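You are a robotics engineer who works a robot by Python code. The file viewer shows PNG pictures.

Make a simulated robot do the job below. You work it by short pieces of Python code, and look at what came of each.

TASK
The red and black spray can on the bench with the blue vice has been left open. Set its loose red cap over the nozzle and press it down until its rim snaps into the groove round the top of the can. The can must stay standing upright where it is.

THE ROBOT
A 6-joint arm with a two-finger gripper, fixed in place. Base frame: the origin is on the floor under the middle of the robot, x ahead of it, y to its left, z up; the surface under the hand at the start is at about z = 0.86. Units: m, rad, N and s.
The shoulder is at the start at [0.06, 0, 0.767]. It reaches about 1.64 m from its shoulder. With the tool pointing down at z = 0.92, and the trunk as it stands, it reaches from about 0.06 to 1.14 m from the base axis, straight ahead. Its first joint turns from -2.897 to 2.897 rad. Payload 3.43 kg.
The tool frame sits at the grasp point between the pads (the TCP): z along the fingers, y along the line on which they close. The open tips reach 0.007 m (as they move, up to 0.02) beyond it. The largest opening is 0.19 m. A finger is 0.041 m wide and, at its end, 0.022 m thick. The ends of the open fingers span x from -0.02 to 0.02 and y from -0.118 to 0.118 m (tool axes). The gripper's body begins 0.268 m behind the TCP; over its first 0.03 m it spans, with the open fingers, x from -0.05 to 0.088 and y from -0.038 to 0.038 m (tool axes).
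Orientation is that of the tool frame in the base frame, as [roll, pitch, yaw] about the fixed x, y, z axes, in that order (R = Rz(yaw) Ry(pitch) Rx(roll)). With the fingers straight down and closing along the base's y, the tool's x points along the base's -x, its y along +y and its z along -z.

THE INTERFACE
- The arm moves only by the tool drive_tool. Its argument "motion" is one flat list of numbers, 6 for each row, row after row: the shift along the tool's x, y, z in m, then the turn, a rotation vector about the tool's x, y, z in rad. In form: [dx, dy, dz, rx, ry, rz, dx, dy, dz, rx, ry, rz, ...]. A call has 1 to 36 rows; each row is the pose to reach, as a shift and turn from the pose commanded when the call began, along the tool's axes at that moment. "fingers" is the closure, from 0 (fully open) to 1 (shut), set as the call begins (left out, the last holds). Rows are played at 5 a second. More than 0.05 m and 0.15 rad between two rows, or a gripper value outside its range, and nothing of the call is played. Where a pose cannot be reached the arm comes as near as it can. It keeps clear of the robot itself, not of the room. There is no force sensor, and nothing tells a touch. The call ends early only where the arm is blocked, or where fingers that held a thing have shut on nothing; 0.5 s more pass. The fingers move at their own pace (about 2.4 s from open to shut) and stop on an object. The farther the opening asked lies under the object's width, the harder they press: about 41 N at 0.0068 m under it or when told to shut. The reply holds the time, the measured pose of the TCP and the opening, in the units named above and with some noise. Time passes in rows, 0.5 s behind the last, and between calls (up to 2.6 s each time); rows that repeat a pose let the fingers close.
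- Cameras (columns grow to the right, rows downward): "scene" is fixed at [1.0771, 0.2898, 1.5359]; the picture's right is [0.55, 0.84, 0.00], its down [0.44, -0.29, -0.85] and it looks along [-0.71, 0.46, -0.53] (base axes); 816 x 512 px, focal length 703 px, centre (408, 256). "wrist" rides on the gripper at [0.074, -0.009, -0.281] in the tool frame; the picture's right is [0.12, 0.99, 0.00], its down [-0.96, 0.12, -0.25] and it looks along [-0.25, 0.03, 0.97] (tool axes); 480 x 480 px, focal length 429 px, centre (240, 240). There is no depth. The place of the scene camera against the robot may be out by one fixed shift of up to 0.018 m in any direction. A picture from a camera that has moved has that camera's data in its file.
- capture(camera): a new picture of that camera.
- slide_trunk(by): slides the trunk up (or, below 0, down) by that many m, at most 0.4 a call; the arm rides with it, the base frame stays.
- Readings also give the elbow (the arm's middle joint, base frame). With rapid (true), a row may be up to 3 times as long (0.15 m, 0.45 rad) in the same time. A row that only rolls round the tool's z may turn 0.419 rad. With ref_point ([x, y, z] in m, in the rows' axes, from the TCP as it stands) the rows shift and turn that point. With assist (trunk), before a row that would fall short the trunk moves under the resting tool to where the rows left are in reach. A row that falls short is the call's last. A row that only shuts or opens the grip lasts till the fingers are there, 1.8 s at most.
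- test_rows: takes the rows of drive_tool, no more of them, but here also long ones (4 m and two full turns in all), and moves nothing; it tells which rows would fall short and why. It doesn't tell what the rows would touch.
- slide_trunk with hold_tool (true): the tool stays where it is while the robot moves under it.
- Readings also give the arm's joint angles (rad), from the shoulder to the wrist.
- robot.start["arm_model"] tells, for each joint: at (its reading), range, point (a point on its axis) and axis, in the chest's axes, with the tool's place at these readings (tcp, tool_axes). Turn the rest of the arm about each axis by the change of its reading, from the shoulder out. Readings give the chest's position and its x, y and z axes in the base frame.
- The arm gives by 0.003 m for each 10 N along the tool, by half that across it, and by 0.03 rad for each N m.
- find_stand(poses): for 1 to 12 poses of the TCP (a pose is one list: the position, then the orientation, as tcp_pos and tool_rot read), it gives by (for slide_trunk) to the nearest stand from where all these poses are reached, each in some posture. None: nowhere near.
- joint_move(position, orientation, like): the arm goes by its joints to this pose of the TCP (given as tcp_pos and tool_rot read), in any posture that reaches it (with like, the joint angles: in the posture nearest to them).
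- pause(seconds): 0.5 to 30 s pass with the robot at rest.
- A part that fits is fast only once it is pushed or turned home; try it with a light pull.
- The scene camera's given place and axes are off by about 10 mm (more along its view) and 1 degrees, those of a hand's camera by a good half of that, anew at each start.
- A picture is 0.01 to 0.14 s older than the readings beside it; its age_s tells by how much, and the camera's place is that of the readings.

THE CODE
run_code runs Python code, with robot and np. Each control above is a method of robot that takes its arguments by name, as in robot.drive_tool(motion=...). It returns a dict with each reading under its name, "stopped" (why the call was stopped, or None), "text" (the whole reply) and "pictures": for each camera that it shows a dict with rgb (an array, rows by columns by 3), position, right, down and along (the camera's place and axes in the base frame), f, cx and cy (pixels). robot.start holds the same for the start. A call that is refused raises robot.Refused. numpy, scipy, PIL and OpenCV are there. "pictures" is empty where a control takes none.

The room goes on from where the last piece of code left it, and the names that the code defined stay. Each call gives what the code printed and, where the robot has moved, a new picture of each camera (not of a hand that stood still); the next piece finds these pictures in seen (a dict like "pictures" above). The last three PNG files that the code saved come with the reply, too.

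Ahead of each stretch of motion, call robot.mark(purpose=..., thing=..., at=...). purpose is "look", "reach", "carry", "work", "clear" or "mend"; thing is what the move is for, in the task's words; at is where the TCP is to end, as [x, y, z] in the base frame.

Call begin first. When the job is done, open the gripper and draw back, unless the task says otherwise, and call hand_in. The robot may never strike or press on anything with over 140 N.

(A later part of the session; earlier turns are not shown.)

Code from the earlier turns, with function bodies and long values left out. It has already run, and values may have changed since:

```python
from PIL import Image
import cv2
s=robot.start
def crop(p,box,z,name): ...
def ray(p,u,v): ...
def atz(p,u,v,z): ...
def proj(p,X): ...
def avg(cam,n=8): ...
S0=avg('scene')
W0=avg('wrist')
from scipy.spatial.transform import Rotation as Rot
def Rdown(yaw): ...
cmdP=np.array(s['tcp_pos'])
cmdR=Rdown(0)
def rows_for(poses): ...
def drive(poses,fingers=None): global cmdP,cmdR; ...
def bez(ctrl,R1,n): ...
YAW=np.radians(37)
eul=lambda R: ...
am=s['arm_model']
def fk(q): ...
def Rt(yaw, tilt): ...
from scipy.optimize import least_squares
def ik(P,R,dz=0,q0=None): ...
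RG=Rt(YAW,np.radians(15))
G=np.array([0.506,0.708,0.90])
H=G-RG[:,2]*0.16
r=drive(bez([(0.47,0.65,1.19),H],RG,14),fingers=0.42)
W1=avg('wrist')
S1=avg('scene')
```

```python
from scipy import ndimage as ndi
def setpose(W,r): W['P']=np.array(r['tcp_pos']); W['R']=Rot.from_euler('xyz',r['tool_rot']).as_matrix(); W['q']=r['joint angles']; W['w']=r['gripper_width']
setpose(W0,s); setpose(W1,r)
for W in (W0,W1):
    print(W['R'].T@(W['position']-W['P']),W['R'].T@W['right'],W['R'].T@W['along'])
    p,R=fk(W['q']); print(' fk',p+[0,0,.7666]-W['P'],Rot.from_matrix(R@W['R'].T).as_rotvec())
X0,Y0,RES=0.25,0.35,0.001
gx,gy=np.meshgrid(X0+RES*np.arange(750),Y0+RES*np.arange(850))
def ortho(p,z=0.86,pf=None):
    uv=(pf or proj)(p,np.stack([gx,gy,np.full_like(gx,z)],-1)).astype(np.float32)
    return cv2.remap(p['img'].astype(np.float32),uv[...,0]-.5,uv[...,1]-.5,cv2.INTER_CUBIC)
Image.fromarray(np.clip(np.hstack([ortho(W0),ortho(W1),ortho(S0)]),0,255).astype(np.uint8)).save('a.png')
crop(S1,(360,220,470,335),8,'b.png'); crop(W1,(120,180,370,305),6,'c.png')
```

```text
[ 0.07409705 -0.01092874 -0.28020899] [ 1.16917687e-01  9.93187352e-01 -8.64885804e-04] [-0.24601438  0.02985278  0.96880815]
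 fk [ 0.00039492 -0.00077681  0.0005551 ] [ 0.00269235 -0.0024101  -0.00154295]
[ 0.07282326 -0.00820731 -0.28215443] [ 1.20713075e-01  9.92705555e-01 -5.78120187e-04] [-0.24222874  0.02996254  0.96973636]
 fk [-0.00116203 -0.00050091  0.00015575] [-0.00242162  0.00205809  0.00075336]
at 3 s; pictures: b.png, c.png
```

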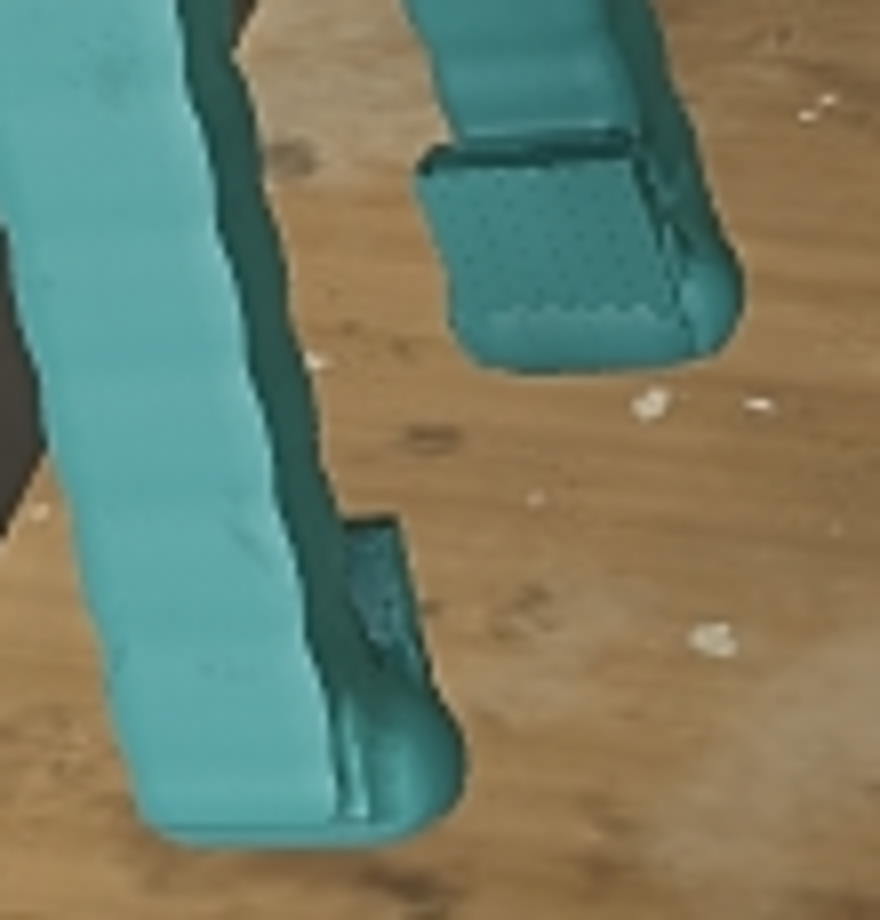

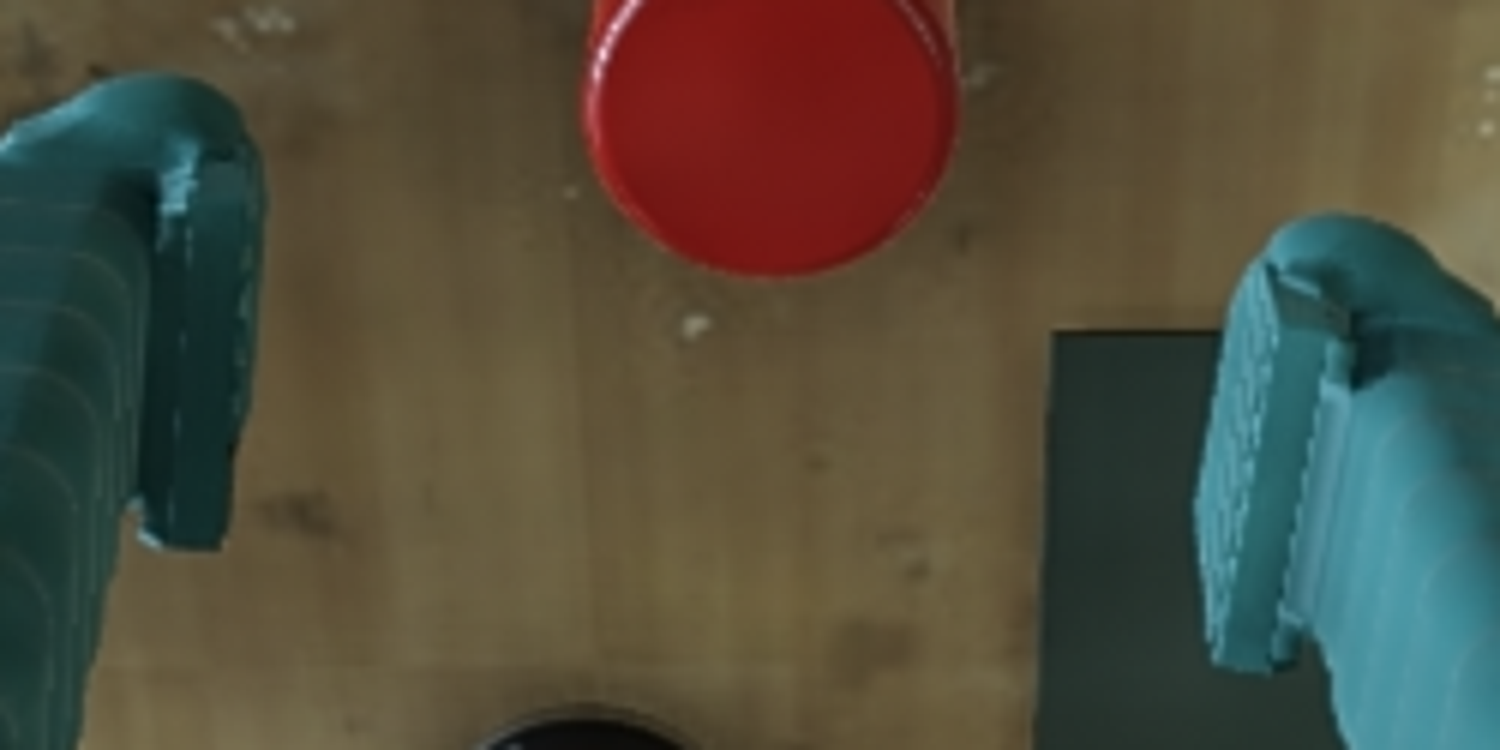

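View /workdir/runs/start0/a.png

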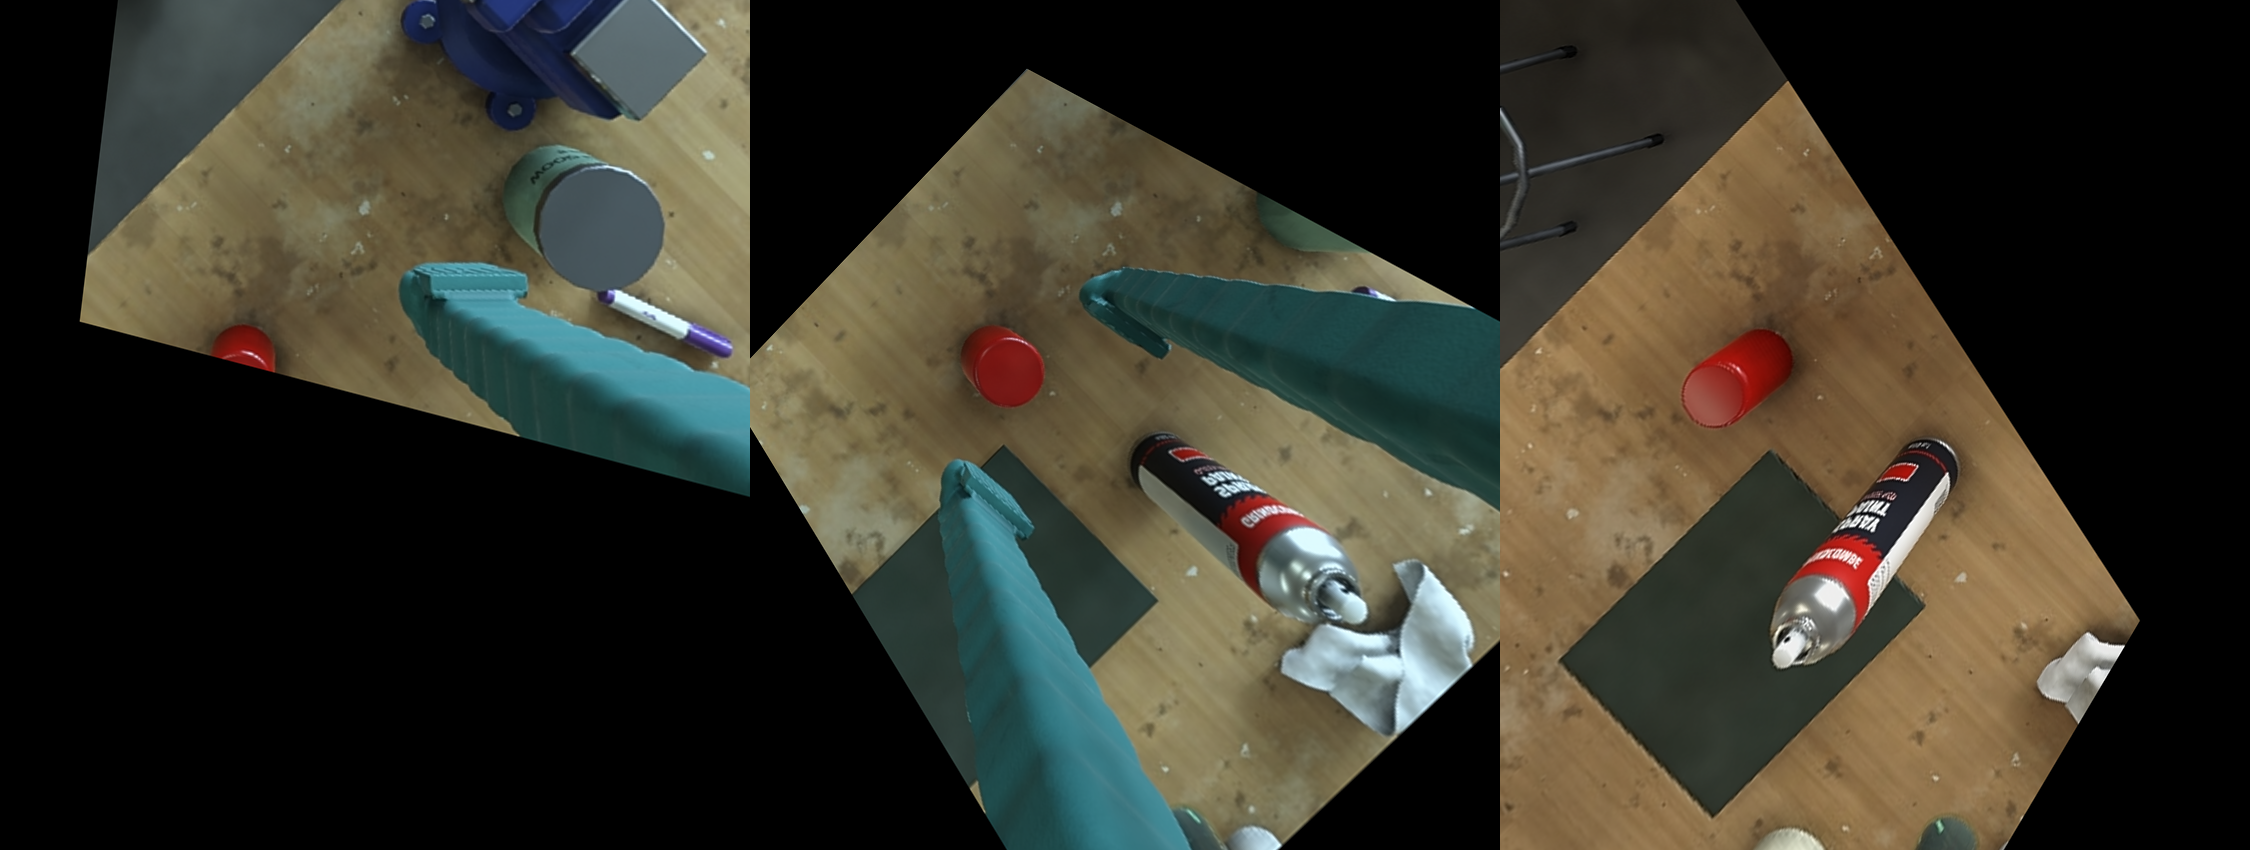

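```python
def woodmask(o):
    r,g,b=[ndi.gaussian_filter(o[...,i],1.5) for i in range(3)]
    m=(r>g*0.98)&(r<g*1.6)&(b<g*0.93)&(r>55)
    m=ndi.binary_closing(m,iterations=5); return ndi.binary_erosion(m,iterations=4)
def hp(o):
    g=np.log(o.clip(5,255).mean(-1)); return (ndi.gaussian_filter(g,1.2)-ndi.gaussian_filter(g,5)).astype(np.float32)
def match(A,B,pfA=proj,pfB=proj,z=0.86,S=28,h=16,th=0.75):
    oa,ob=ortho(A,z,pfA),ortho(B,z,pfB); ma,mb=woodmask(oa),woodmask(ob); a,b=hp(oa),hp(ob)
    me=ndi.minimum_filter(ma,2*h+1)
    pts=cv2.goodFeaturesToTrack(a,400,0.01,14,mask=me.astype(np.uint8),blockSize=9); out=[]
    if pts is None: return np.zeros((0,4))
    for x,y in pts[:,0].astype(int):
        if min(x,y)<h+S or x>=a.shape[1]-h-S or y>=a.shape[0]-h-S: continue
        c=cv2.matchTemplate(b[y-h-S:y+h+S+1,x-h-S:x+h+S+1],a[y-h:y+h+1,x-h:x+h+1],cv2.TM_CCOEFF_NORMED)
        j,i=np.unravel_index(c.argmax(),c.shape)
        if c[j,i]<th or min(i,j)==0 or max(i,j)==2*S: continue
        if not mb[y+j-S-h:y+j-S+h+1,x+i-S-h:x+i-S+h+1].all(): continue
        n=c[j-1:j+2,i-1:i+2].astype(float); g=np.array([n[1,2]-n[1,0],n[2,1]-n[0,1]])/2; xy=(n[2,2]+n[0,0]-n[0,2]-n[2,0])/4
        d=-np.linalg.solve([[n[1,2]+n[1,0]-2*n[1,1],xy],[xy,n[2,1]+n[0,1]-2*n[1,1]]],g)
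        if abs(d).max()>1: continue
        out.append(np.r_[pfA(A,[X0+RES*x,Y0+RES*y,z]),pfB(B,[X0+RES*(x+i-S+d[0]),Y0+RES*(y+j-S+d[1]),z])])
    return np.array(out).reshape(-1,4)
V={'S':S0,'W0':W0,'W1':W1}
M={(a,b):match(V[a],V[b]) for a,b in [('W1','S'),('W1','W0'),('W0','S')]}
print({k:len(v) for k,v in M.items()})
def CR(p):
    U,_,Vt=np.linalg.svd(np.stack([p['right'],p['down'],p['along']],1)); return U@Vt
def mk(p,C,R,k1=0,fs=1):
    return dict(p,position=C,right=R[:,0],down=R[:,1],along=R[:,2],k1=k1,f=p['f']*fs)
def proj(p,X):
    D=np.asarray(X)-p['position']; z=D@p['along']; x=(D@p['right'])/z; y=(D@p['down'])/z; k=1+p.get('k1',0)*np.minimum(x*x+y*y,1)
    return np.stack([p['cx']+p['f']*x*k,p['cy']+p['f']*y*k],-1)
def rays(p,uv):
    uv=np.asarray(uv,float); xd=(uv[...,0]-p['cx'])/p['f']; yd=(uv[...,1]-p['cy'])/p['f']; x,y=xd,yd
    for _ in range(5):
        k=1+p.get('k1',0)*(x*x+y*y); x,y=xd/k,yd/k
    return p['along']+x[...,None]*p['right']+y[...,None]*p['down']
def back(p,uv,z):
    d=rays(p,uv); return p['position']+d*((z-p['position'][2])/d[...,2])[...,None]
zp=lambda o,z,q:np.array(o)+np.array(q)/z
pads=[('W1','W1',1,1,zp((120,180),6,(1282,325))),('W1','W1',-1,1,zp((120,180),6,(1222,668))),('W1','W1',1,-1,zp((120,180),6,(252,203))),('W1','W1',-1,-1,zp((120,180),6,(222,548))),
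('S','W1',1,1,zp((360,220),8,(418,177))),('S','W1',-1,1,zp((360,220),8,(630,160))),('S','W1',-1,-1,zp((360,220),8,(397,517))),
('W0','W0',1,1,zp((360,210),8,(272,272))),('W0','W0',-1,1,zp((360,210),8,(170,737))),('W0','W0',1,-1,zp((20,170),8,(640,315))),('W0','W0',-1,-1,zp((20,170),8,(617,785))),
('S','W0',1,1,zp((250,180),8,(200,335))),('S','W0',-1,1,zp((250,180),8,(358,487)))]
def BA(dist=0.05,fsig=0.01,verbose=True,extra=None,nx=0):
    ws=[k for k in V if k!='S']
    tc=np.mean([V[k]['R'].T@(V[k]['position']-V[k]['P']) for k in ws],0); Rc=Rot.from_matrix([V[k]['R'].T@CR(V[k]) for k in ws]).mean().as_matrix()
    def unpack(x):
        C={'S':mk(S0,S0['position']+x[0:3],CR(S0)@Rot.from_rotvec(x[3:6]).as_matrix(),x[13],1+x[15])}; T={}
        for i,k in enumerate(ws):
            e=x[22+6*i:28+6*i]; R=CR(V[k])@Rc.T; P=V[k]['position']-R@tc
            P=P+e[:3]; R=Rot.from_rotvec(e[3:]).as_matrix()@R; T[k]=(P,R)
            C[k]=mk(V[k],P+R@(tc+x[6:9]),R@Rc@Rot.from_rotvec(x[9:12]).as_matrix(),x[14],1+x[16])
        return C,T,0.86+x[12]
    def parts(x):
        C,T,z=unpack(x); o={}
        for (a,b),m in M.items():
            if len(m): o[a,b]=(proj(C[b],back(C[a],m[:,:2],z))-m[:,2:]).ravel()/0.3
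        pp=[]
        for c,k,sx,sy,uv in pads:
            y,zz={'W0':(0.09+x[18],-0.02+x[19]),'W1':(0.053+x[20],-0.012+x[21])}[k]
            pp+=list((proj(C[c],T[k][0]+T[k][1]@[sx*(0.019+x[17]),sy*y,zz])-uv)/0.7)
        o['pads']=np.array(pp)
        o['prior']=x[:22]/np.r_[[.012]*3,[.015]*3,[.005]*3,[.009]*3,.006,dist,dist,fsig,fsig,.003,.01,.01,.01,.01]
        o['pose']=np.concatenate([np.r_[x[22+6*i:25+6*i]/.0006,x[25+6*i:28+6*i]/.0015,(T[k][0]-V[k]['P'])/.0006,Rot.from_matrix(T[k][1]@V[k]['R'].T).as_rotvec()/.003] for i,k in enumerate(ws)])
        if extra: o['extra']=extra(C,T,z,x[22+6*len(ws):])
        return o
    o=least_squares(lambda x:np.concatenate(list(parts(x).values())),np.zeros(22+6*len(ws)+nx),loss='soft_l1',f_scale=2,x_scale=0.003)
    sd=np.sqrt(np.diag(np.linalg.inv(o.jac.T@o.jac)))
    if verbose:
        print({k:round(float(np.sqrt((v**2).mean())),2) for k,v in parts(o.x).items()})
        print('x',(o.x*1e3).round(1)); print('sd',(sd[:22]*1e3).round(1))
    return unpack(o.x)+(o.x,)
np.set_printoptions(suppress=True,linewidth=160)
C,T,ZT,xx=BA()
print(back(C['W1'],[248.5,198],ZT+.052),back(C['S'],[440.2,374.5],ZT+.052))
C,T,ZT,xx=BA(1e-5,1e-5)
print(back(C['W1'],[248.5,198],ZT+.052),back(C['S'],[440.2,374.5],ZT+.052))
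```

```text
{('W1', 'S'): 102, ('W1', 'W0'): 78, ('W0', 'S'): 63}
{('W1', 'S'): 2.76, ('W1', 'W0'): 0.7, ('W0', 'S'): 0.49, 'pads': 0.5, 'prior': 0.63, 'pose': 0.9}
x [-12.5  -1.   -5.8   7.   -4.    1.7   0.7  -3.3  -3.   -6.8   3.5  -1.6   2.5  -2.1  -2.6  -2.3   2.9  -0.5  -2.2 -15.8  -0.2 -16.6   0.3   0.9   0.5   0.3
  -1.1   1.9   0.2  -0.7  -0.5   0.3   1.2  -3.6]
sd [2.4 2.  3.6 0.9 2.  1.3 0.7 0.5 2.9 1.6 1.6 1.8 3.  4.1 1.8 4.2 3.  0.2 0.5 3.  0.3 2.9]
[0.4931613  0.70481047 0.91447745] [0.49561802 0.70528836 0.91447745]
{('W1', 'S'): 2.77, ('W1', 'W0'): 0.73, ('W0', 'S'): 0.5, 'pads': 0.52, 'prior': 0.64, 'pose': 0.89}
x [-12.2  -2.2  -4.2   6.9  -3.4   2.2  -0.1  -3.   -2.7  -5.3   2.9  -1.1   3.6  -0.   -0.   -0.    0.   -0.5  -2.6 -17.1  -0.4 -17.6   0.4   0.9   0.4   0.3
  -0.7   1.8   0.1  -0.7  -0.4   0.5   0.9  -3.7]
sd [1.4 1.4 2.8 0.6 1.9 1.2 0.4 0.4 2.7 1.2 1.5 1.8 2.9 0.  0.  0.  0.  0.2 0.3 2.9 0.3 2.8]
[0.49282084 0.70455853 0.91557451] [0.49536763 0.70495418 0.91557451]
at 3 s; pictures: none, as the robot has not moved
```

```python
def rematch(pairs,S=6):
    for a,b in pairs:
        m=match(C[a],C[b],proj,proj,ZT,S=S)
        if len(m)>8:
            Hm,inl=cv2.findHomography(m[:,:2],m[:,2:],cv2.RANSAC,0.7); m=m[inl.ravel()>0]
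        M[a,b]=m
    print({k:len(v) for k,v in M.items()})
rematch(list(M)); C,T,ZT,xx=BA(1e-5,1e-5)
TH=np.linspace(0,2*np.pi,240,endpoint=False)
def circ(c,r,h,R=np.eye(3),th=TH): return np.asarray(c)+np.stack([r*np.cos(th),r*np.sin(th),np.full_like(th,h)],1)@R.T
def cap_pts(c,rb,rt,h,f,R=np.eye(3)):
    prof=[(rb,0)]+[(rt-f+f*np.cos(a),h-f+f*np.sin(a)) for a in np.linspace(0,np.pi/2,6)]
    return np.vstack([circ(c,r,z,R) for r,z in prof])
def redness(img): return (img[...,0]-1.25*img[...,1])
def hull_edges(p,uv,feat,half=3,step=2.0,ming=3):
    hl=cv2.convexHull(uv.astype(np.float32))[:,0].astype(float); hl=np.vstack([hl,hl[:1]]); L=np.r_[0,np.cumsum(np.linalg.norm(np.diff(hl,axis=0),axis=1))]
    at=lambda l:np.array([np.interp(l%L[-1],L,hl[:,j]) for j in (0,1)]); c=hl.mean(0); out=[]
    ts=np.arange(-half,half+.01,.1)
    for l in np.arange(0,L[-1],step):
        q=at(l); t=at(l+1)-at(l-1); n=np.array([t[1],-t[0]]); n/=np.linalg.norm(n); n*=np.sign(n@(q-c))
        pts=q+ts[:,None]*n
        v=np.stack([ndi.map_coordinates(f,[pts[:,1]-.5,pts[:,0]-.5],order=1) for f in feat],1)
        g=np.linalg.norm(ndi.gaussian_filter1d(v,6,axis=0,order=1,mode='nearest'),axis=1)*10; i=g.argmax()
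        if 4<i<len(ts)-5 and g[i]>ming: out.append(np.r_[pts[i],n])
    return np.array(out)
def hdist(uv,e):
    hl=cv2.convexHull(uv.astype(np.float32),returnPoints=False)[:,0]; a=uv[hl]; t=np.roll(a,-1,0)-a; n=np.stack([t[:,1],-t[:,0]],1); n/=np.linalg.norm(n,axis=1)[:,None]+1e-12
    n*=np.sign(((a-a.mean(0))*n).sum(1))[:,None]
    return ((e[:,None,:2]-a[None])*n[None]).sum(-1).max(1)
def overlay(p,box,z,name,curves=(),pts=None):
    im=np.array(Image.fromarray(p['rgb']).crop(box).resize(((box[2]-box[0])*z,(box[3]-box[1])*z),Image.BICUBIC))
    for c in curves:
        for q in (proj(p,c)-box[:2])*z: cv2.circle(im,(int(q[0]),int(q[1])),1,(0,255,0),-1)
    if pts is not None:
        for q in (pts[:,:2]-box[:2])*z: cv2.circle(im,(int(q[0]),int(q[1])),2,(0,255,255),-1)
    if name: Image.fromarray(im).save(name)
    return im
chans=lambda p:[p['img'][...,i] for i in range(3)]
cp=np.array([0.494,0.705,0.031,0.031,0.051,0.003])
for it in range(3):
    E={k:hull_edges(C[k],proj(C[k],cap_pts([cp[0],cp[1],ZT],*cp[2:])),chans(C[k])) for k in ('S','W1')}
    o=least_squares(lambda x:np.r_[np.concatenate([hdist(proj(C[k],cap_pts([x[0],x[1],ZT],*x[2:])),E[k]) for k in E]),(x[5]-.003)*300],cp,loss='soft_l1',f_scale=.3,x_scale=.001); cp=o.x
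    print((cp*1e3).round(2),np.median(abs(o.fun)))
a=[overlay(C[k],b,9,None,[circ([cp[0],cp[1],ZT],cp[2],0),circ([cp[0],cp[1],ZT],cp[3]-cp[5],cp[4])],E[k]) for k,b in (('S',(400,345,480,435)),('W1',(208,145,288,235)))]
Image.fromarray(np.hstack(a)).save('a.png'); crop(W1,(165,290,260,450),7,'b.png'); crop(S0,(550,325,645,475),8,'c.png'); print(ZT)
```

```text
{('W1', 'S'): 108, ('W1', 'W0'): 79, ('W0', 'S'): 60}
{('W1', 'S'): 0.32, ('W1', 'W0'): 0.21, ('W0', 'S'): 0.32, 'pads': 0.49, 'prior': 0.65, 'pose': 0.89}
x [-12.3  -1.5  -4.2   6.9  -4.2   2.4  -0.   -2.9  -2.8  -5.4   2.4  -1.5   4.1  -0.   -0.   -0.   -0.   -0.5  -2.6 -17.1  -0.4 -17.9   0.3   1.    0.6   0.5
  -0.7   1.9   0.2  -0.7  -0.6   0.3   0.8  -3.7]
sd [1.4 1.3 2.8 0.6 1.9 1.2 0.4 0.4 2.8 1.2 1.4 1.8 2.9 0.  0.  0.  0.  0.2 0.3 2.9 0.3 2.8]
[494.6  705.94  32.27  31.23  47.5   -0.03] 0.24110759806771564
[494.62 705.95  32.28  31.28  47.53  -0.  ] 0.2628933495585367
[494.62 705.94  32.28  31.31  47.52   0.01] 0.2113559431599687
0.8641420365512273
at 3 s; pictures: a.png, b.png, c.png
```

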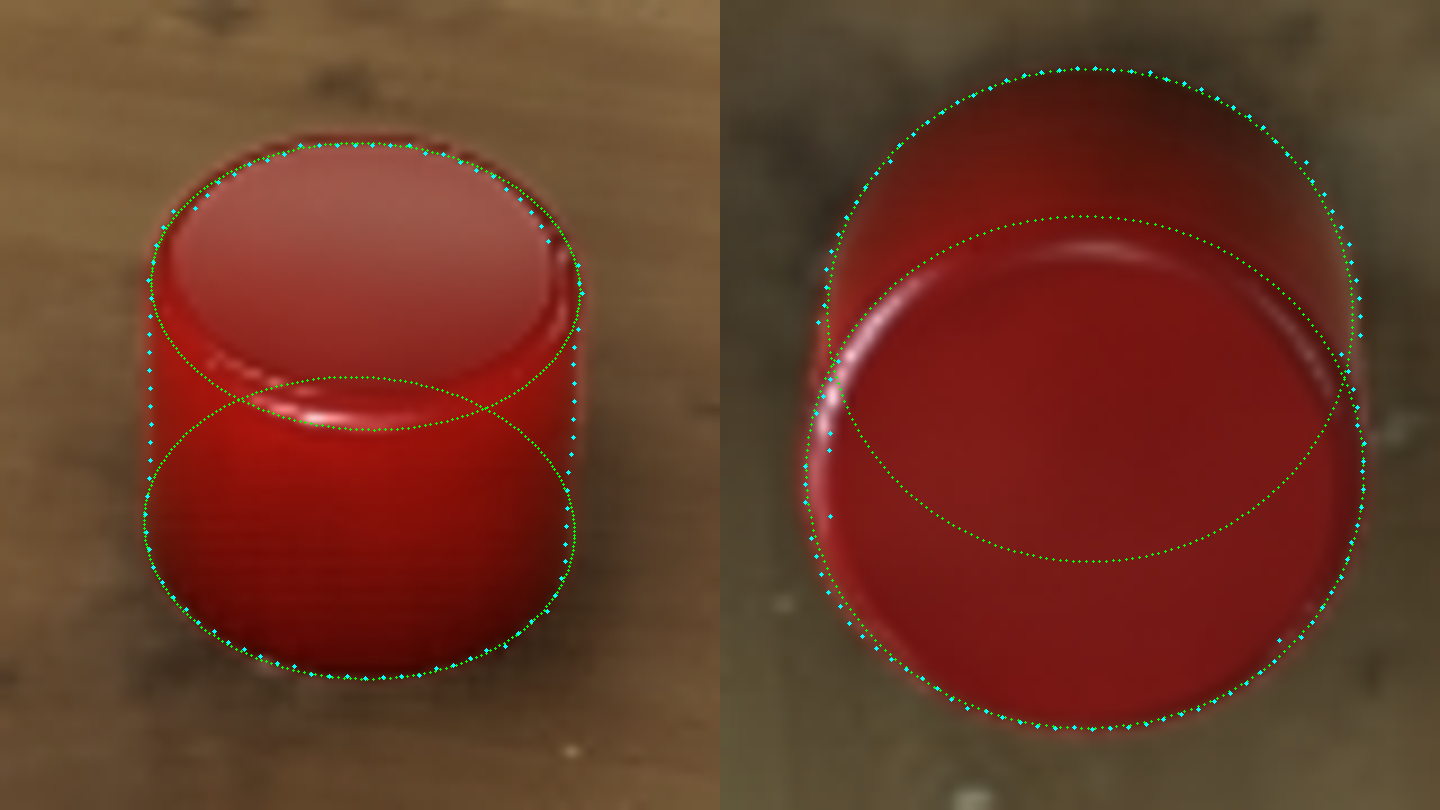

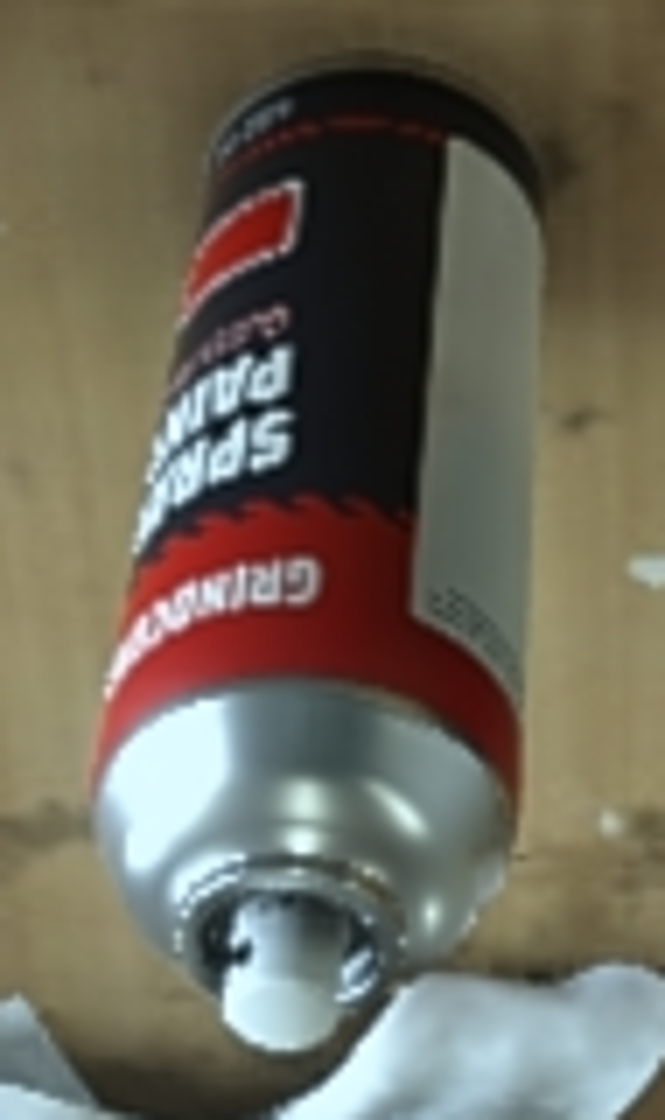

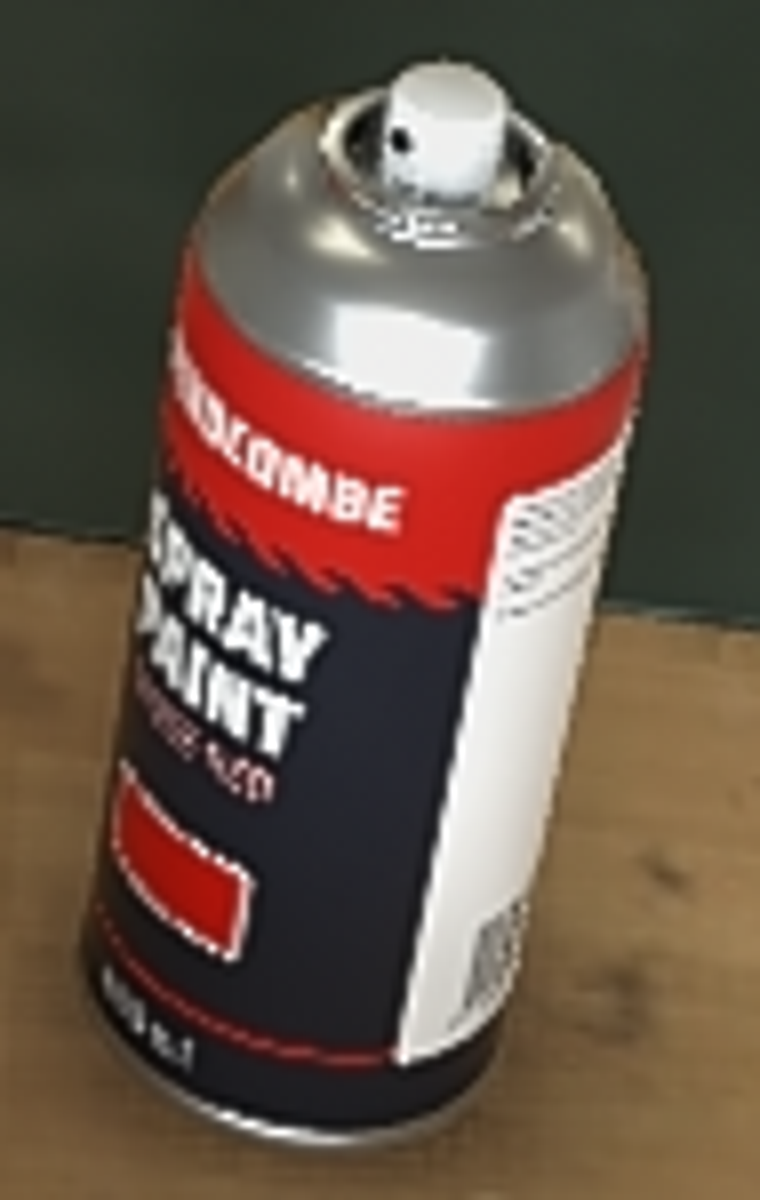

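```python
def chroma(p):
    i=p['img']; return [np.clip(100*(i[...,0]-i[...,1])/(i[...,0]+i[...,1]+8),-5,55)]
cp=np.array([0.4946,0.706,0.032,0.032,0.050,0.003])
for it in range(3):
    E={k:hull_edges(C[k],proj(C[k],cap_pts([cp[0],cp[1],ZT],*cp[2:])),chroma(C[k]),half=2) for k in ('S','W1')}
    o=least_squares(lambda x:np.r_[np.concatenate([hdist(proj(C[k],cap_pts([x[0],x[1],ZT],*x[2:])),E[k]) for k in E]),(x[5]-.0035)*30000],cp,loss='soft_l1',f_scale=.3,x_scale=.001); cp=o.x
print((cp*1e3).round(2),np.median(abs(o.fun)))
def tri(obs):
    o=least_squares(lambda X:np.concatenate([proj(C[k],X)-uv for k,uv in obs]),[.66,.81,1.0]); return o.x,o.fun.round(2)
noz=[('S',zp((550,325),8,(449,97))),('W1',zp((165,290),7,(280,1014)))]
NZ,res=tri(noz); print('nozzle',NZ,res)
def curve_edges(p,X,feat,half=2.5,ming=4):
    uv=proj(p,X); t=np.gradient(uv,axis=0); N=np.stack([t[:,1],-t[:,0]],1); N/=np.linalg.norm(N,axis=1)[:,None]; ts=np.arange(-half,half+.01,.1); out=[]
    for j,(q,n) in enumerate(zip(uv,N)):
        pts=q+ts[:,None]*n
        v=np.stack([ndi.map_coordinates(f,[pts[:,1]-.5,pts[:,0]-.5],order=1) for f in feat],1)
        g=np.linalg.norm(ndi.gaussian_filter1d(v,6,axis=0,order=1,mode='nearest'),axis=1)*10; i=g.argmax()
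        if 4<i<len(ts)-5 and g[i]>ming: out.append(np.r_[pts[i],n,j])
    return np.array(out).reshape(-1,5)
def cres(p,X,e): return ((proj(p,X)[e[:,4].astype(int)]-e[:,:2])*e[:,2:4]).sum(1)
def can_curves(p,x):
    c=np.array([x[0],x[1],ZT]); d=p['position']-c; a=np.arctan2(d[1],d[0]); b=np.arccos(x[2]/np.hypot(*d[:2]))
    hs=np.linspace(.012,x[3]-.004,40)
    return [circ(c,x[2],x[3],th=a+np.linspace(-1.2,1.2,40))]+[c+np.stack([np.full(40,x[2]*np.cos(a+sg*b)),np.full(40,x[2]*np.sin(a+sg*b)),hs],1) for sg in (1,-1)]
def fitcan(keys,x):
    for half in (5,3,2):
        EE={k:[curve_edges(C[k],X,[redness(C[k]['img'])] if i==0 else chans(C[k]),half if i==0 else min(half,2.5)) for i,X in enumerate(can_curves(C[k],x))] for k in keys}
        o=least_squares(lambda x:np.concatenate([cres(C[k],X,e) for k in keys for X,e in zip(can_curves(C[k],x),EE[k])]),x,loss='soft_l1',f_scale=.3,x_scale=.001); x=o.x
    print('can',(x*1e3).round(2),np.median(abs(o.fun))); return x,EE
cn,EE=fitcan(['S','W1'],np.array([NZ[0],NZ[1],.0325,.138]))
c0=[cn[0],cn[1],ZT]
a=[overlay(C[k],b,7,None,[circ(c0,cn[2],0),circ(c0,cn[2],cn[3]),circ(c0,.008,NZ[2]-ZT)],np.vstack(EE[k])) for k,b in (('S',(550,320,645,480)),('W1',(165,290,260,450)))]
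Image.fromarray(np.hstack(a)).save('a.png')
```

```text
[494.62 705.53  31.91  31.59  51.3    3.5 ] 0.1999967450122398
nozzle [0.66156427 0.81141355 1.04120543] [-0.  0.  0.  0.]
can [661.59 812.55  31.69 130.72] 0.2894345422544466
at 3 s; pictures: a.png
```

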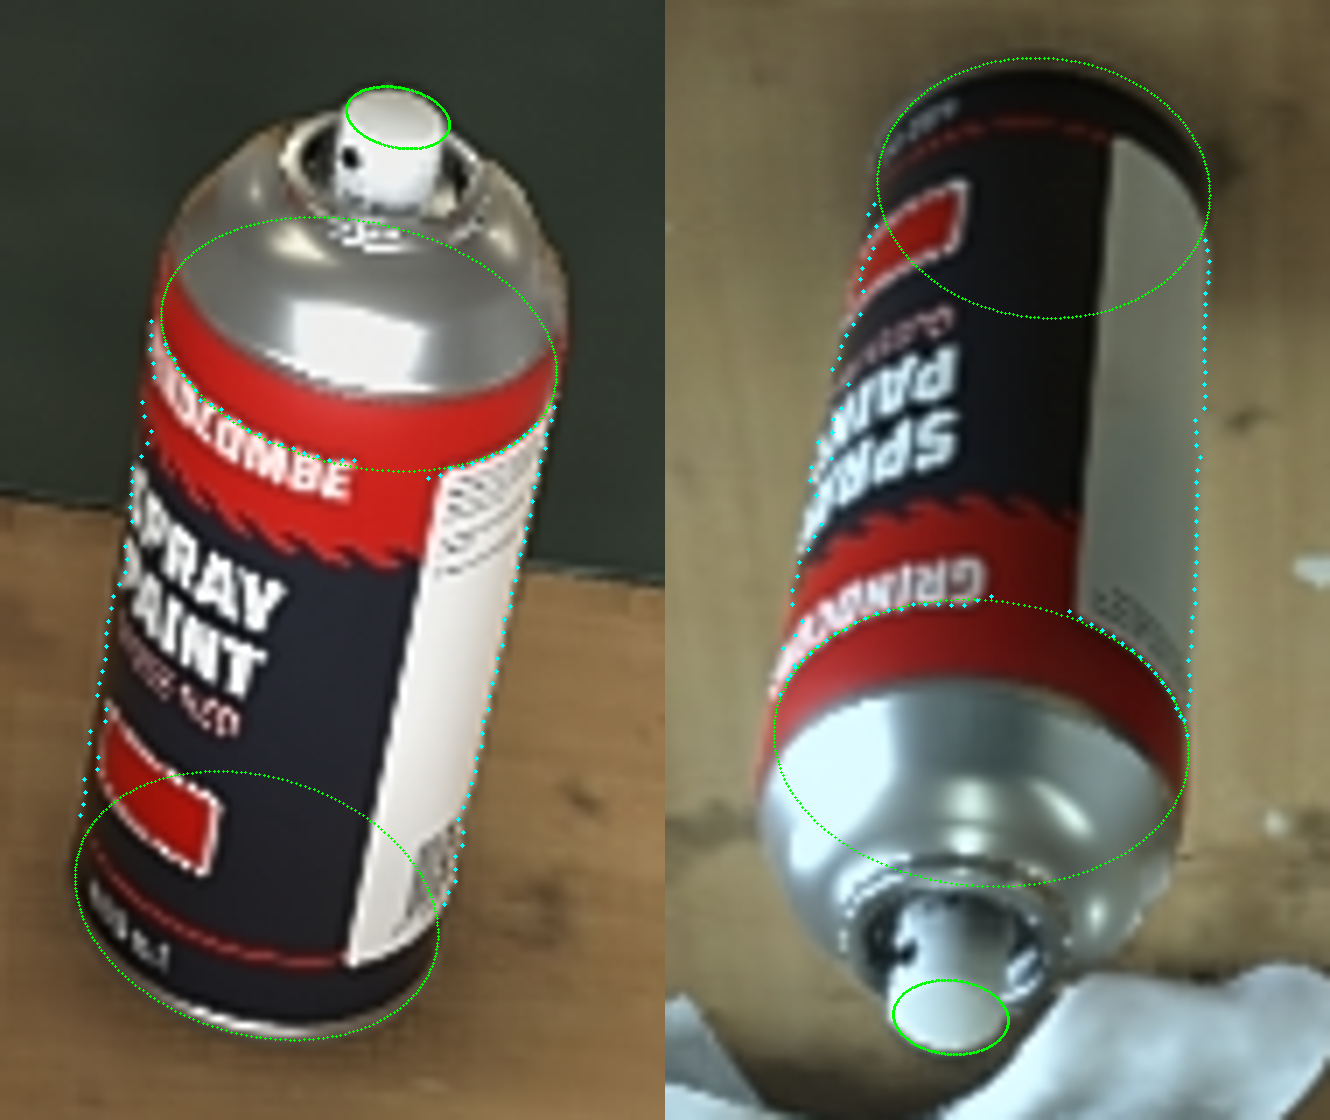

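```python
cn,EE=fitcan(['S','W1'],np.array([.6616,.812,.0318,.144]))
OUT=np.array([np.cos(YAW),np.sin(YAW),0]); SIDE=np.array([-np.sin(YAW),np.cos(YAW),0]); UP=np.array([0,0,1.])
G=np.array([cp[0],cp[1],0.8955])+0.002*OUT+[0,0.0005,0]
robot.mark(purpose='reach',thing='red cap',at=G.tolist())
r=drive(bez([G-RG[:,2]*0.08,G],RG,9),fingers=0.55)
W2=avg('wrist'); S2=avg('scene'); setpose(W2,r); V['W2']=W2
crop(W2,(140,150,340,330),5,'a.png'); crop(S2,(385,320,495,440),8,'b.png')
```

```text
can [661.59 812.34  31.72 145.19] 0.27577097261244826
clock: 5.7
tcp_pos: [0.4961, 0.7071, 0.8949]
tool_rot: [-3.139, 0.262, -2.494]
gripper_width: 0.0853
joint angles: [-1.073, 0.272, 0.0, 1.665, -0.133, 0.97, 0.489]
elbow: [0.1702, 0.2078, 1.4359]
joints allow a turn about the tool's z of: [2.443, -3.491]
trunk travel left (down, up): [-0.142, 0.098]
chest position: [0.0002, -0.0005, 0.7656]
chest axes: [[1.0, 0.0, 0.0], [0.0, 1.0, -0.0003], [0.0, 0.0003, 1.0]]
stopped None meas-cmd mm [-0.1 -0.1 -0.6] rot err [-0.0019 -0.0017  0.0011]
at 6 s; pictures: scene, wrist, a.png, b.png
```

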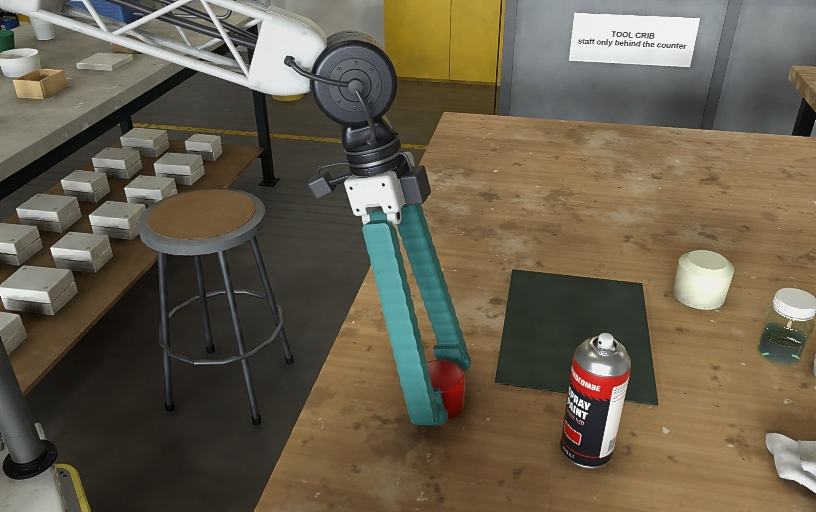

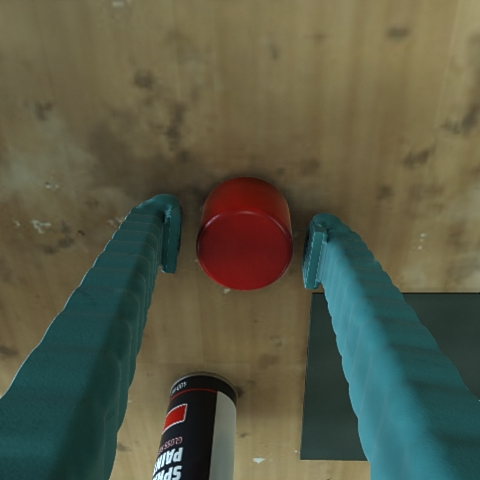

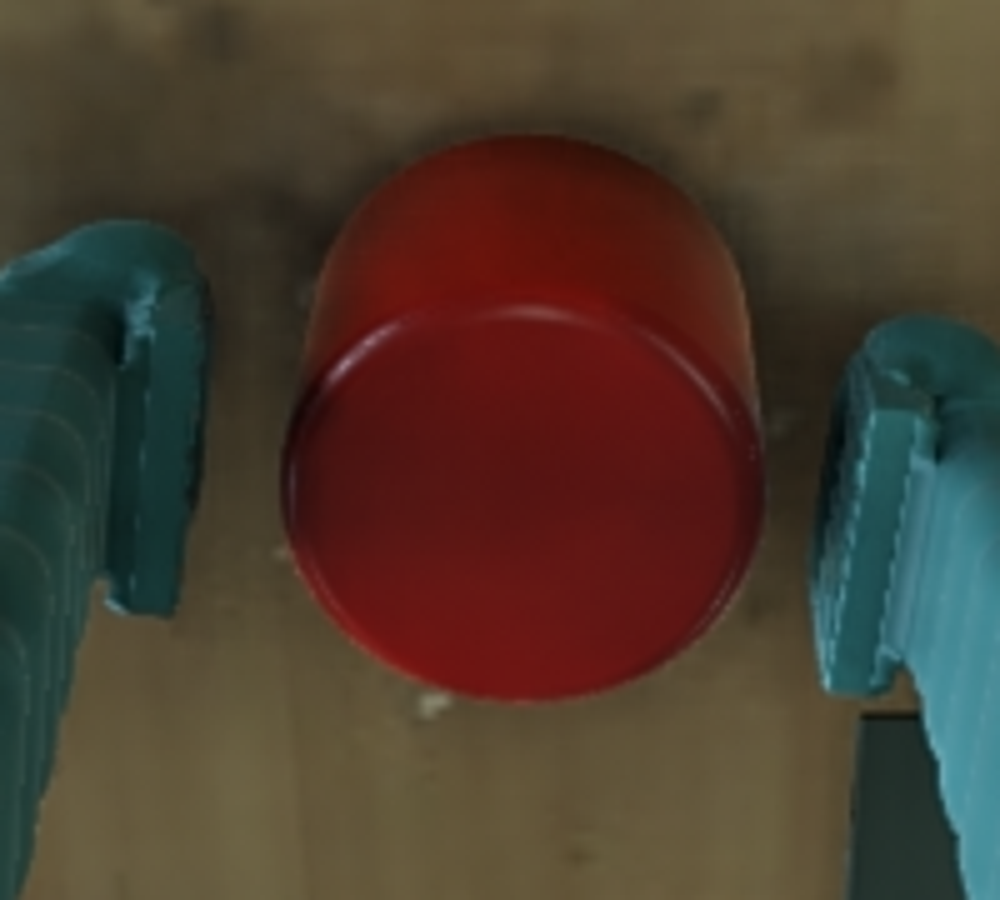

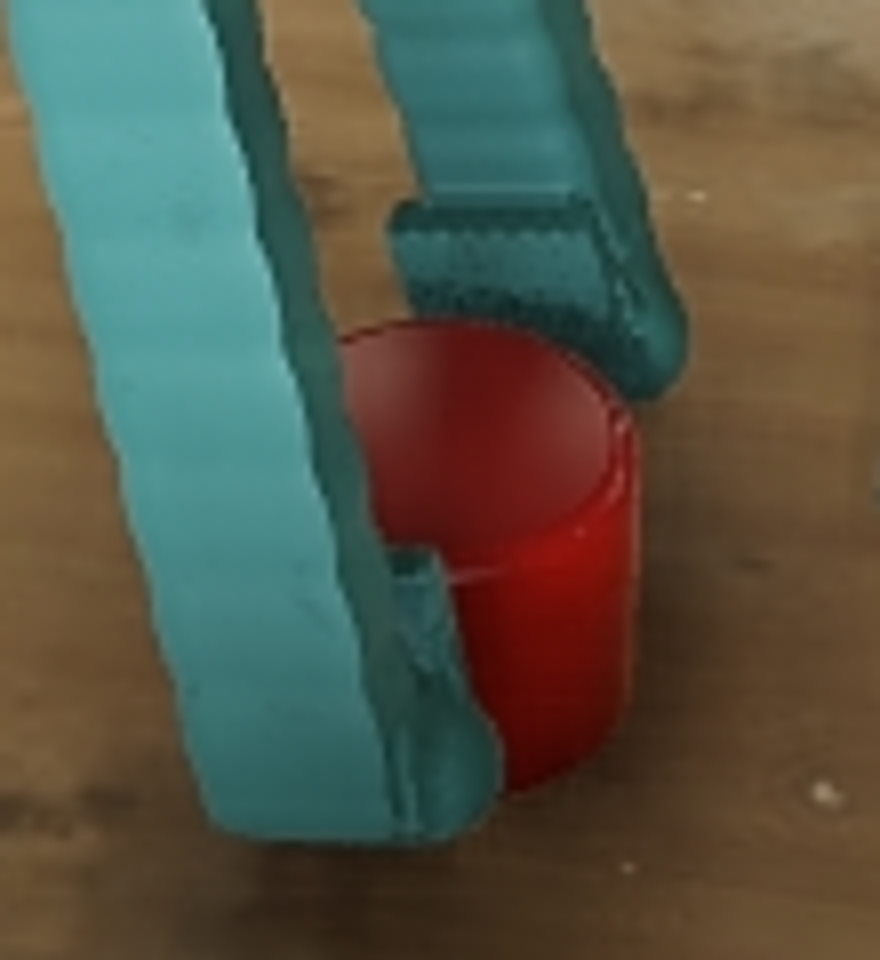

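```python
C,T,ZT,xx=BA(1e-5,1e-5,False); rematch([('W2','S'),('W2','W1'),('W2','W0')]); C,T,ZT,xx=BA(1e-5,1e-5)
def fitcap0():
    global cp
    for it in range(3):
        E={k:hull_edges(C[k],proj(C[k],cap_pts([cp[0],cp[1],ZT],*cp[2:])),chroma(C[k]),half=3) for k in ('S','W1','W2')}
        o=least_squares(lambda x:np.r_[np.concatenate([hdist(proj(C[k],cap_pts([x[0],x[1],ZT],*x[2:])),E[k]) for k in E]),(x[5]-.0035)*30000],cp,loss='soft_l1',f_scale=.3,x_scale=.001); cp=o.x
    print('cap',(cp*1e3).round(2),np.median(abs(o.fun)),ZT)
fitcap0(); cn,EE=fitcan(['S','W1'],cn)
r=drive([(cmdP,cmdR)],fingers=0.73)
W3=avg('wrist'); S3=avg('scene'); setpose(W3,r); V['W3']=W3
crop(W3,(140,150,340,330),5,'a.png'); crop(S3,(385,320,495,440),8,'b.png')
```

```text
{('W1', 'S'): 108, ('W1', 'W0'): 79, ('W0', 'S'): 60, ('W2', 'S'): 43, ('W2', 'W1'): 49, ('W2', 'W0'): 32}
{('W1', 'S'): 0.32, ('W1', 'W0'): 0.21, ('W0', 'S'): 0.31, ('W2', 'S'): 0.21, ('W2', 'W1'): 0.34, ('W2', 'W0'): 0.16, 'pads': 0.5, 'prior': 0.66, 'pose': 0.91}
x [-11.6  -2.3  -3.3   6.9  -3.7   2.5  -0.1  -3.1  -3.4  -4.4   2.3  -1.7   3.7  -0.   -0.   -0.    0.   -0.5  -2.4 -17.8  -0.3 -18.5   0.5   1.    0.9   0.8
  -1.4   1.4  -0.1  -0.1  -0.5   1.4   0.4  -4.1   0.3  -0.6  -0.3  -1.9   0.7   0.4]
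sd [1.1 1.3 2.7 0.6 1.8 1.1 0.3 0.4 2.7 1.  1.3 1.7 2.7 0.  0.  0.  0.  0.2 0.3 2.8 0.2 2.8]
cap [494.19 706.09  31.94  31.29  51.65   3.5 ] 0.19255665564239186 0.863678983548353
can [661.82 812.84  31.8  145.55] 0.2732662720932915
clock: 6.8
tcp_pos: [0.4957, 0.7056, 0.8962]
tool_rot: [-3.139, 0.262, -2.494]
gripper_width: 0.0654
joint angles: [-1.073, 0.271, 0.0, 1.667, -0.133, 0.969, 0.489]
elbow: [0.1728, 0.2073, 1.4342]
joints allow a turn about the tool's z of: [2.443, -3.491]
trunk travel left (down, up): [-0.142, 0.098]
chest position: [0.0002, -0.0005, 0.7656]
chest axes: [[1.0, 0.0, 0.0], [0.0, 1.0, -0.0003], [0.0, 0.0003, 1.0]]
stopped None meas-cmd mm [-0.5 -1.6  0.7] rot err [-0.0019 -0.0017  0.0011]
at 7 s; pictures: scene, wrist, a.png, b.png
```

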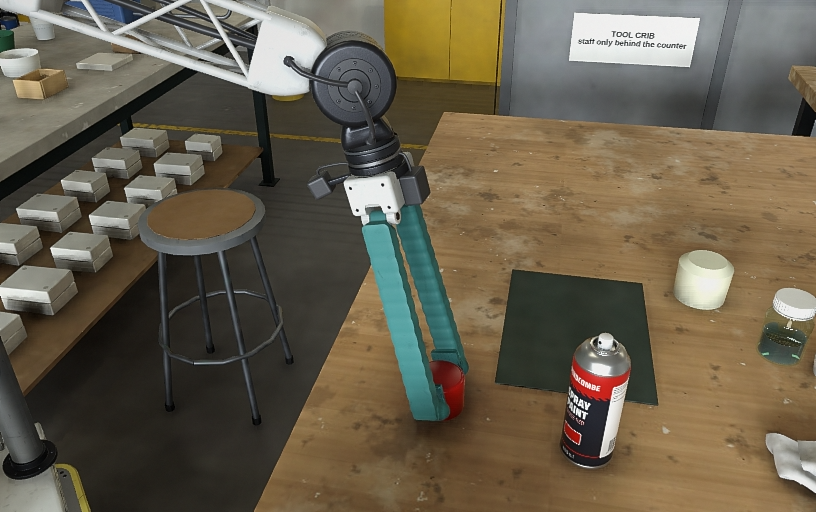

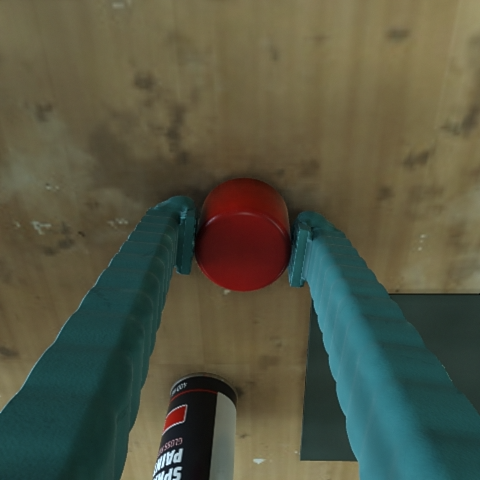

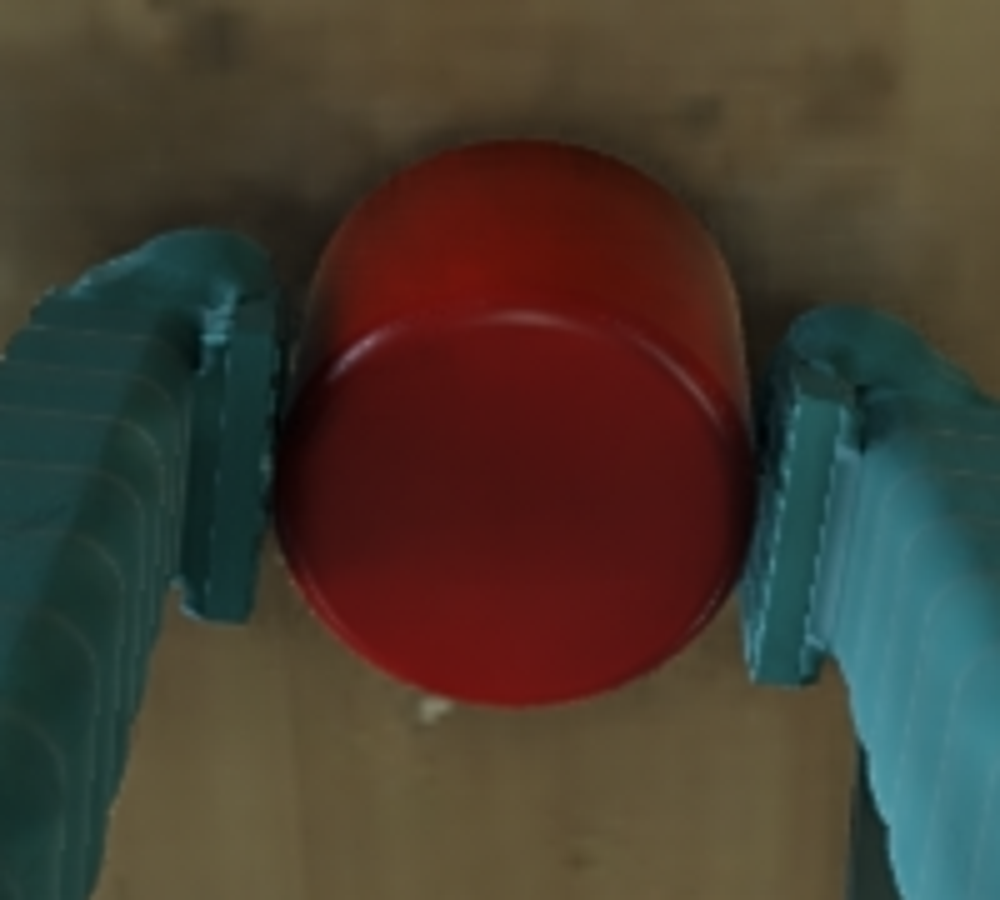

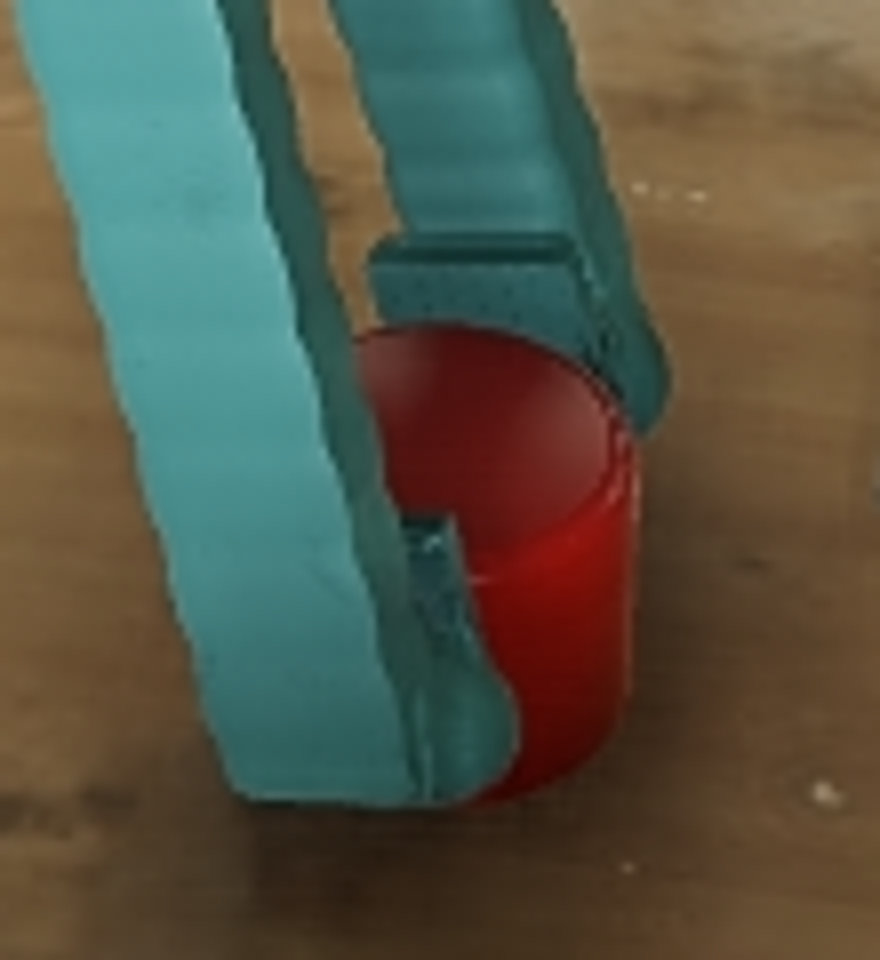

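```python
A=np.array([cn[0],cn[1],1.086])+0.0018*OUT
path=bez([cmdP+[0,0,0.2],cmdP+[0.03,0.02,0.235],A],RG,15)
print([(round(float(np.hypot(*(p[:2]-cn[:2]))),3),round(float(p[2]-0.032),3)) for p,_ in path])
assert all(p[2]-0.032>1.05 for p,_ in path if np.hypot(*(p[:2]-cn[:2]))<0.09)
t=robot.test_rows(motion=rows_for(path))['text']; print(t); assert 'every row' in t
robot.mark(purpose='carry',thing='red cap',at=[float(A[0]),float(A[1]),1.045])
r=drive(path)
W4=avg('wrist'); S4=avg('scene'); setpose(W4,r); V['W4']=W4
crop(W4,(140,110,340,310),5,'a.png'); crop(S4,(545,250,675,400),7,'b.png')
```

```text
[(0.196, 0.868), (0.196, 0.881), (0.196, 0.901), (0.195, 0.927), (0.192, 0.957), (0.187, 0.99), (0.176, 1.024), (0.155, 1.053), (0.124, 1.068), (0.09, 1.071), (0.06, 1.068), (0.035, 1.063), (0.015, 1.058), (0.003, 1.055), (0.002, 1.054)]
every row is in reach
clock: 10.4
tcp_pos: [0.6638, 0.8144, 1.0847]
tool_rot: [-3.139, 0.262, -2.494]
gripper_width: 0.0654
joint angles: [-0.967, 0.56, 0.0, 0.817, -0.084, 1.515, 0.314]
elbow: [0.2978, 0.3424, 1.3398]
joints allow a turn about the tool's z of: [2.618, -3.316]
trunk travel left (down, up): [-0.142, 0.098]
chest position: [0.0002, -0.0004, 0.7656]
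chest axes: [[1.0, 0.0, 0.0], [0.0, 1.0, -0.0004], [0.0, 0.0004, 1.0]]
stopped None meas-cmd mm [ 0.5  0.5 -1.3] rot err [-0.0019 -0.0017  0.0011]
at 10 s; pictures: scene, wrist, a.png, b.png
```

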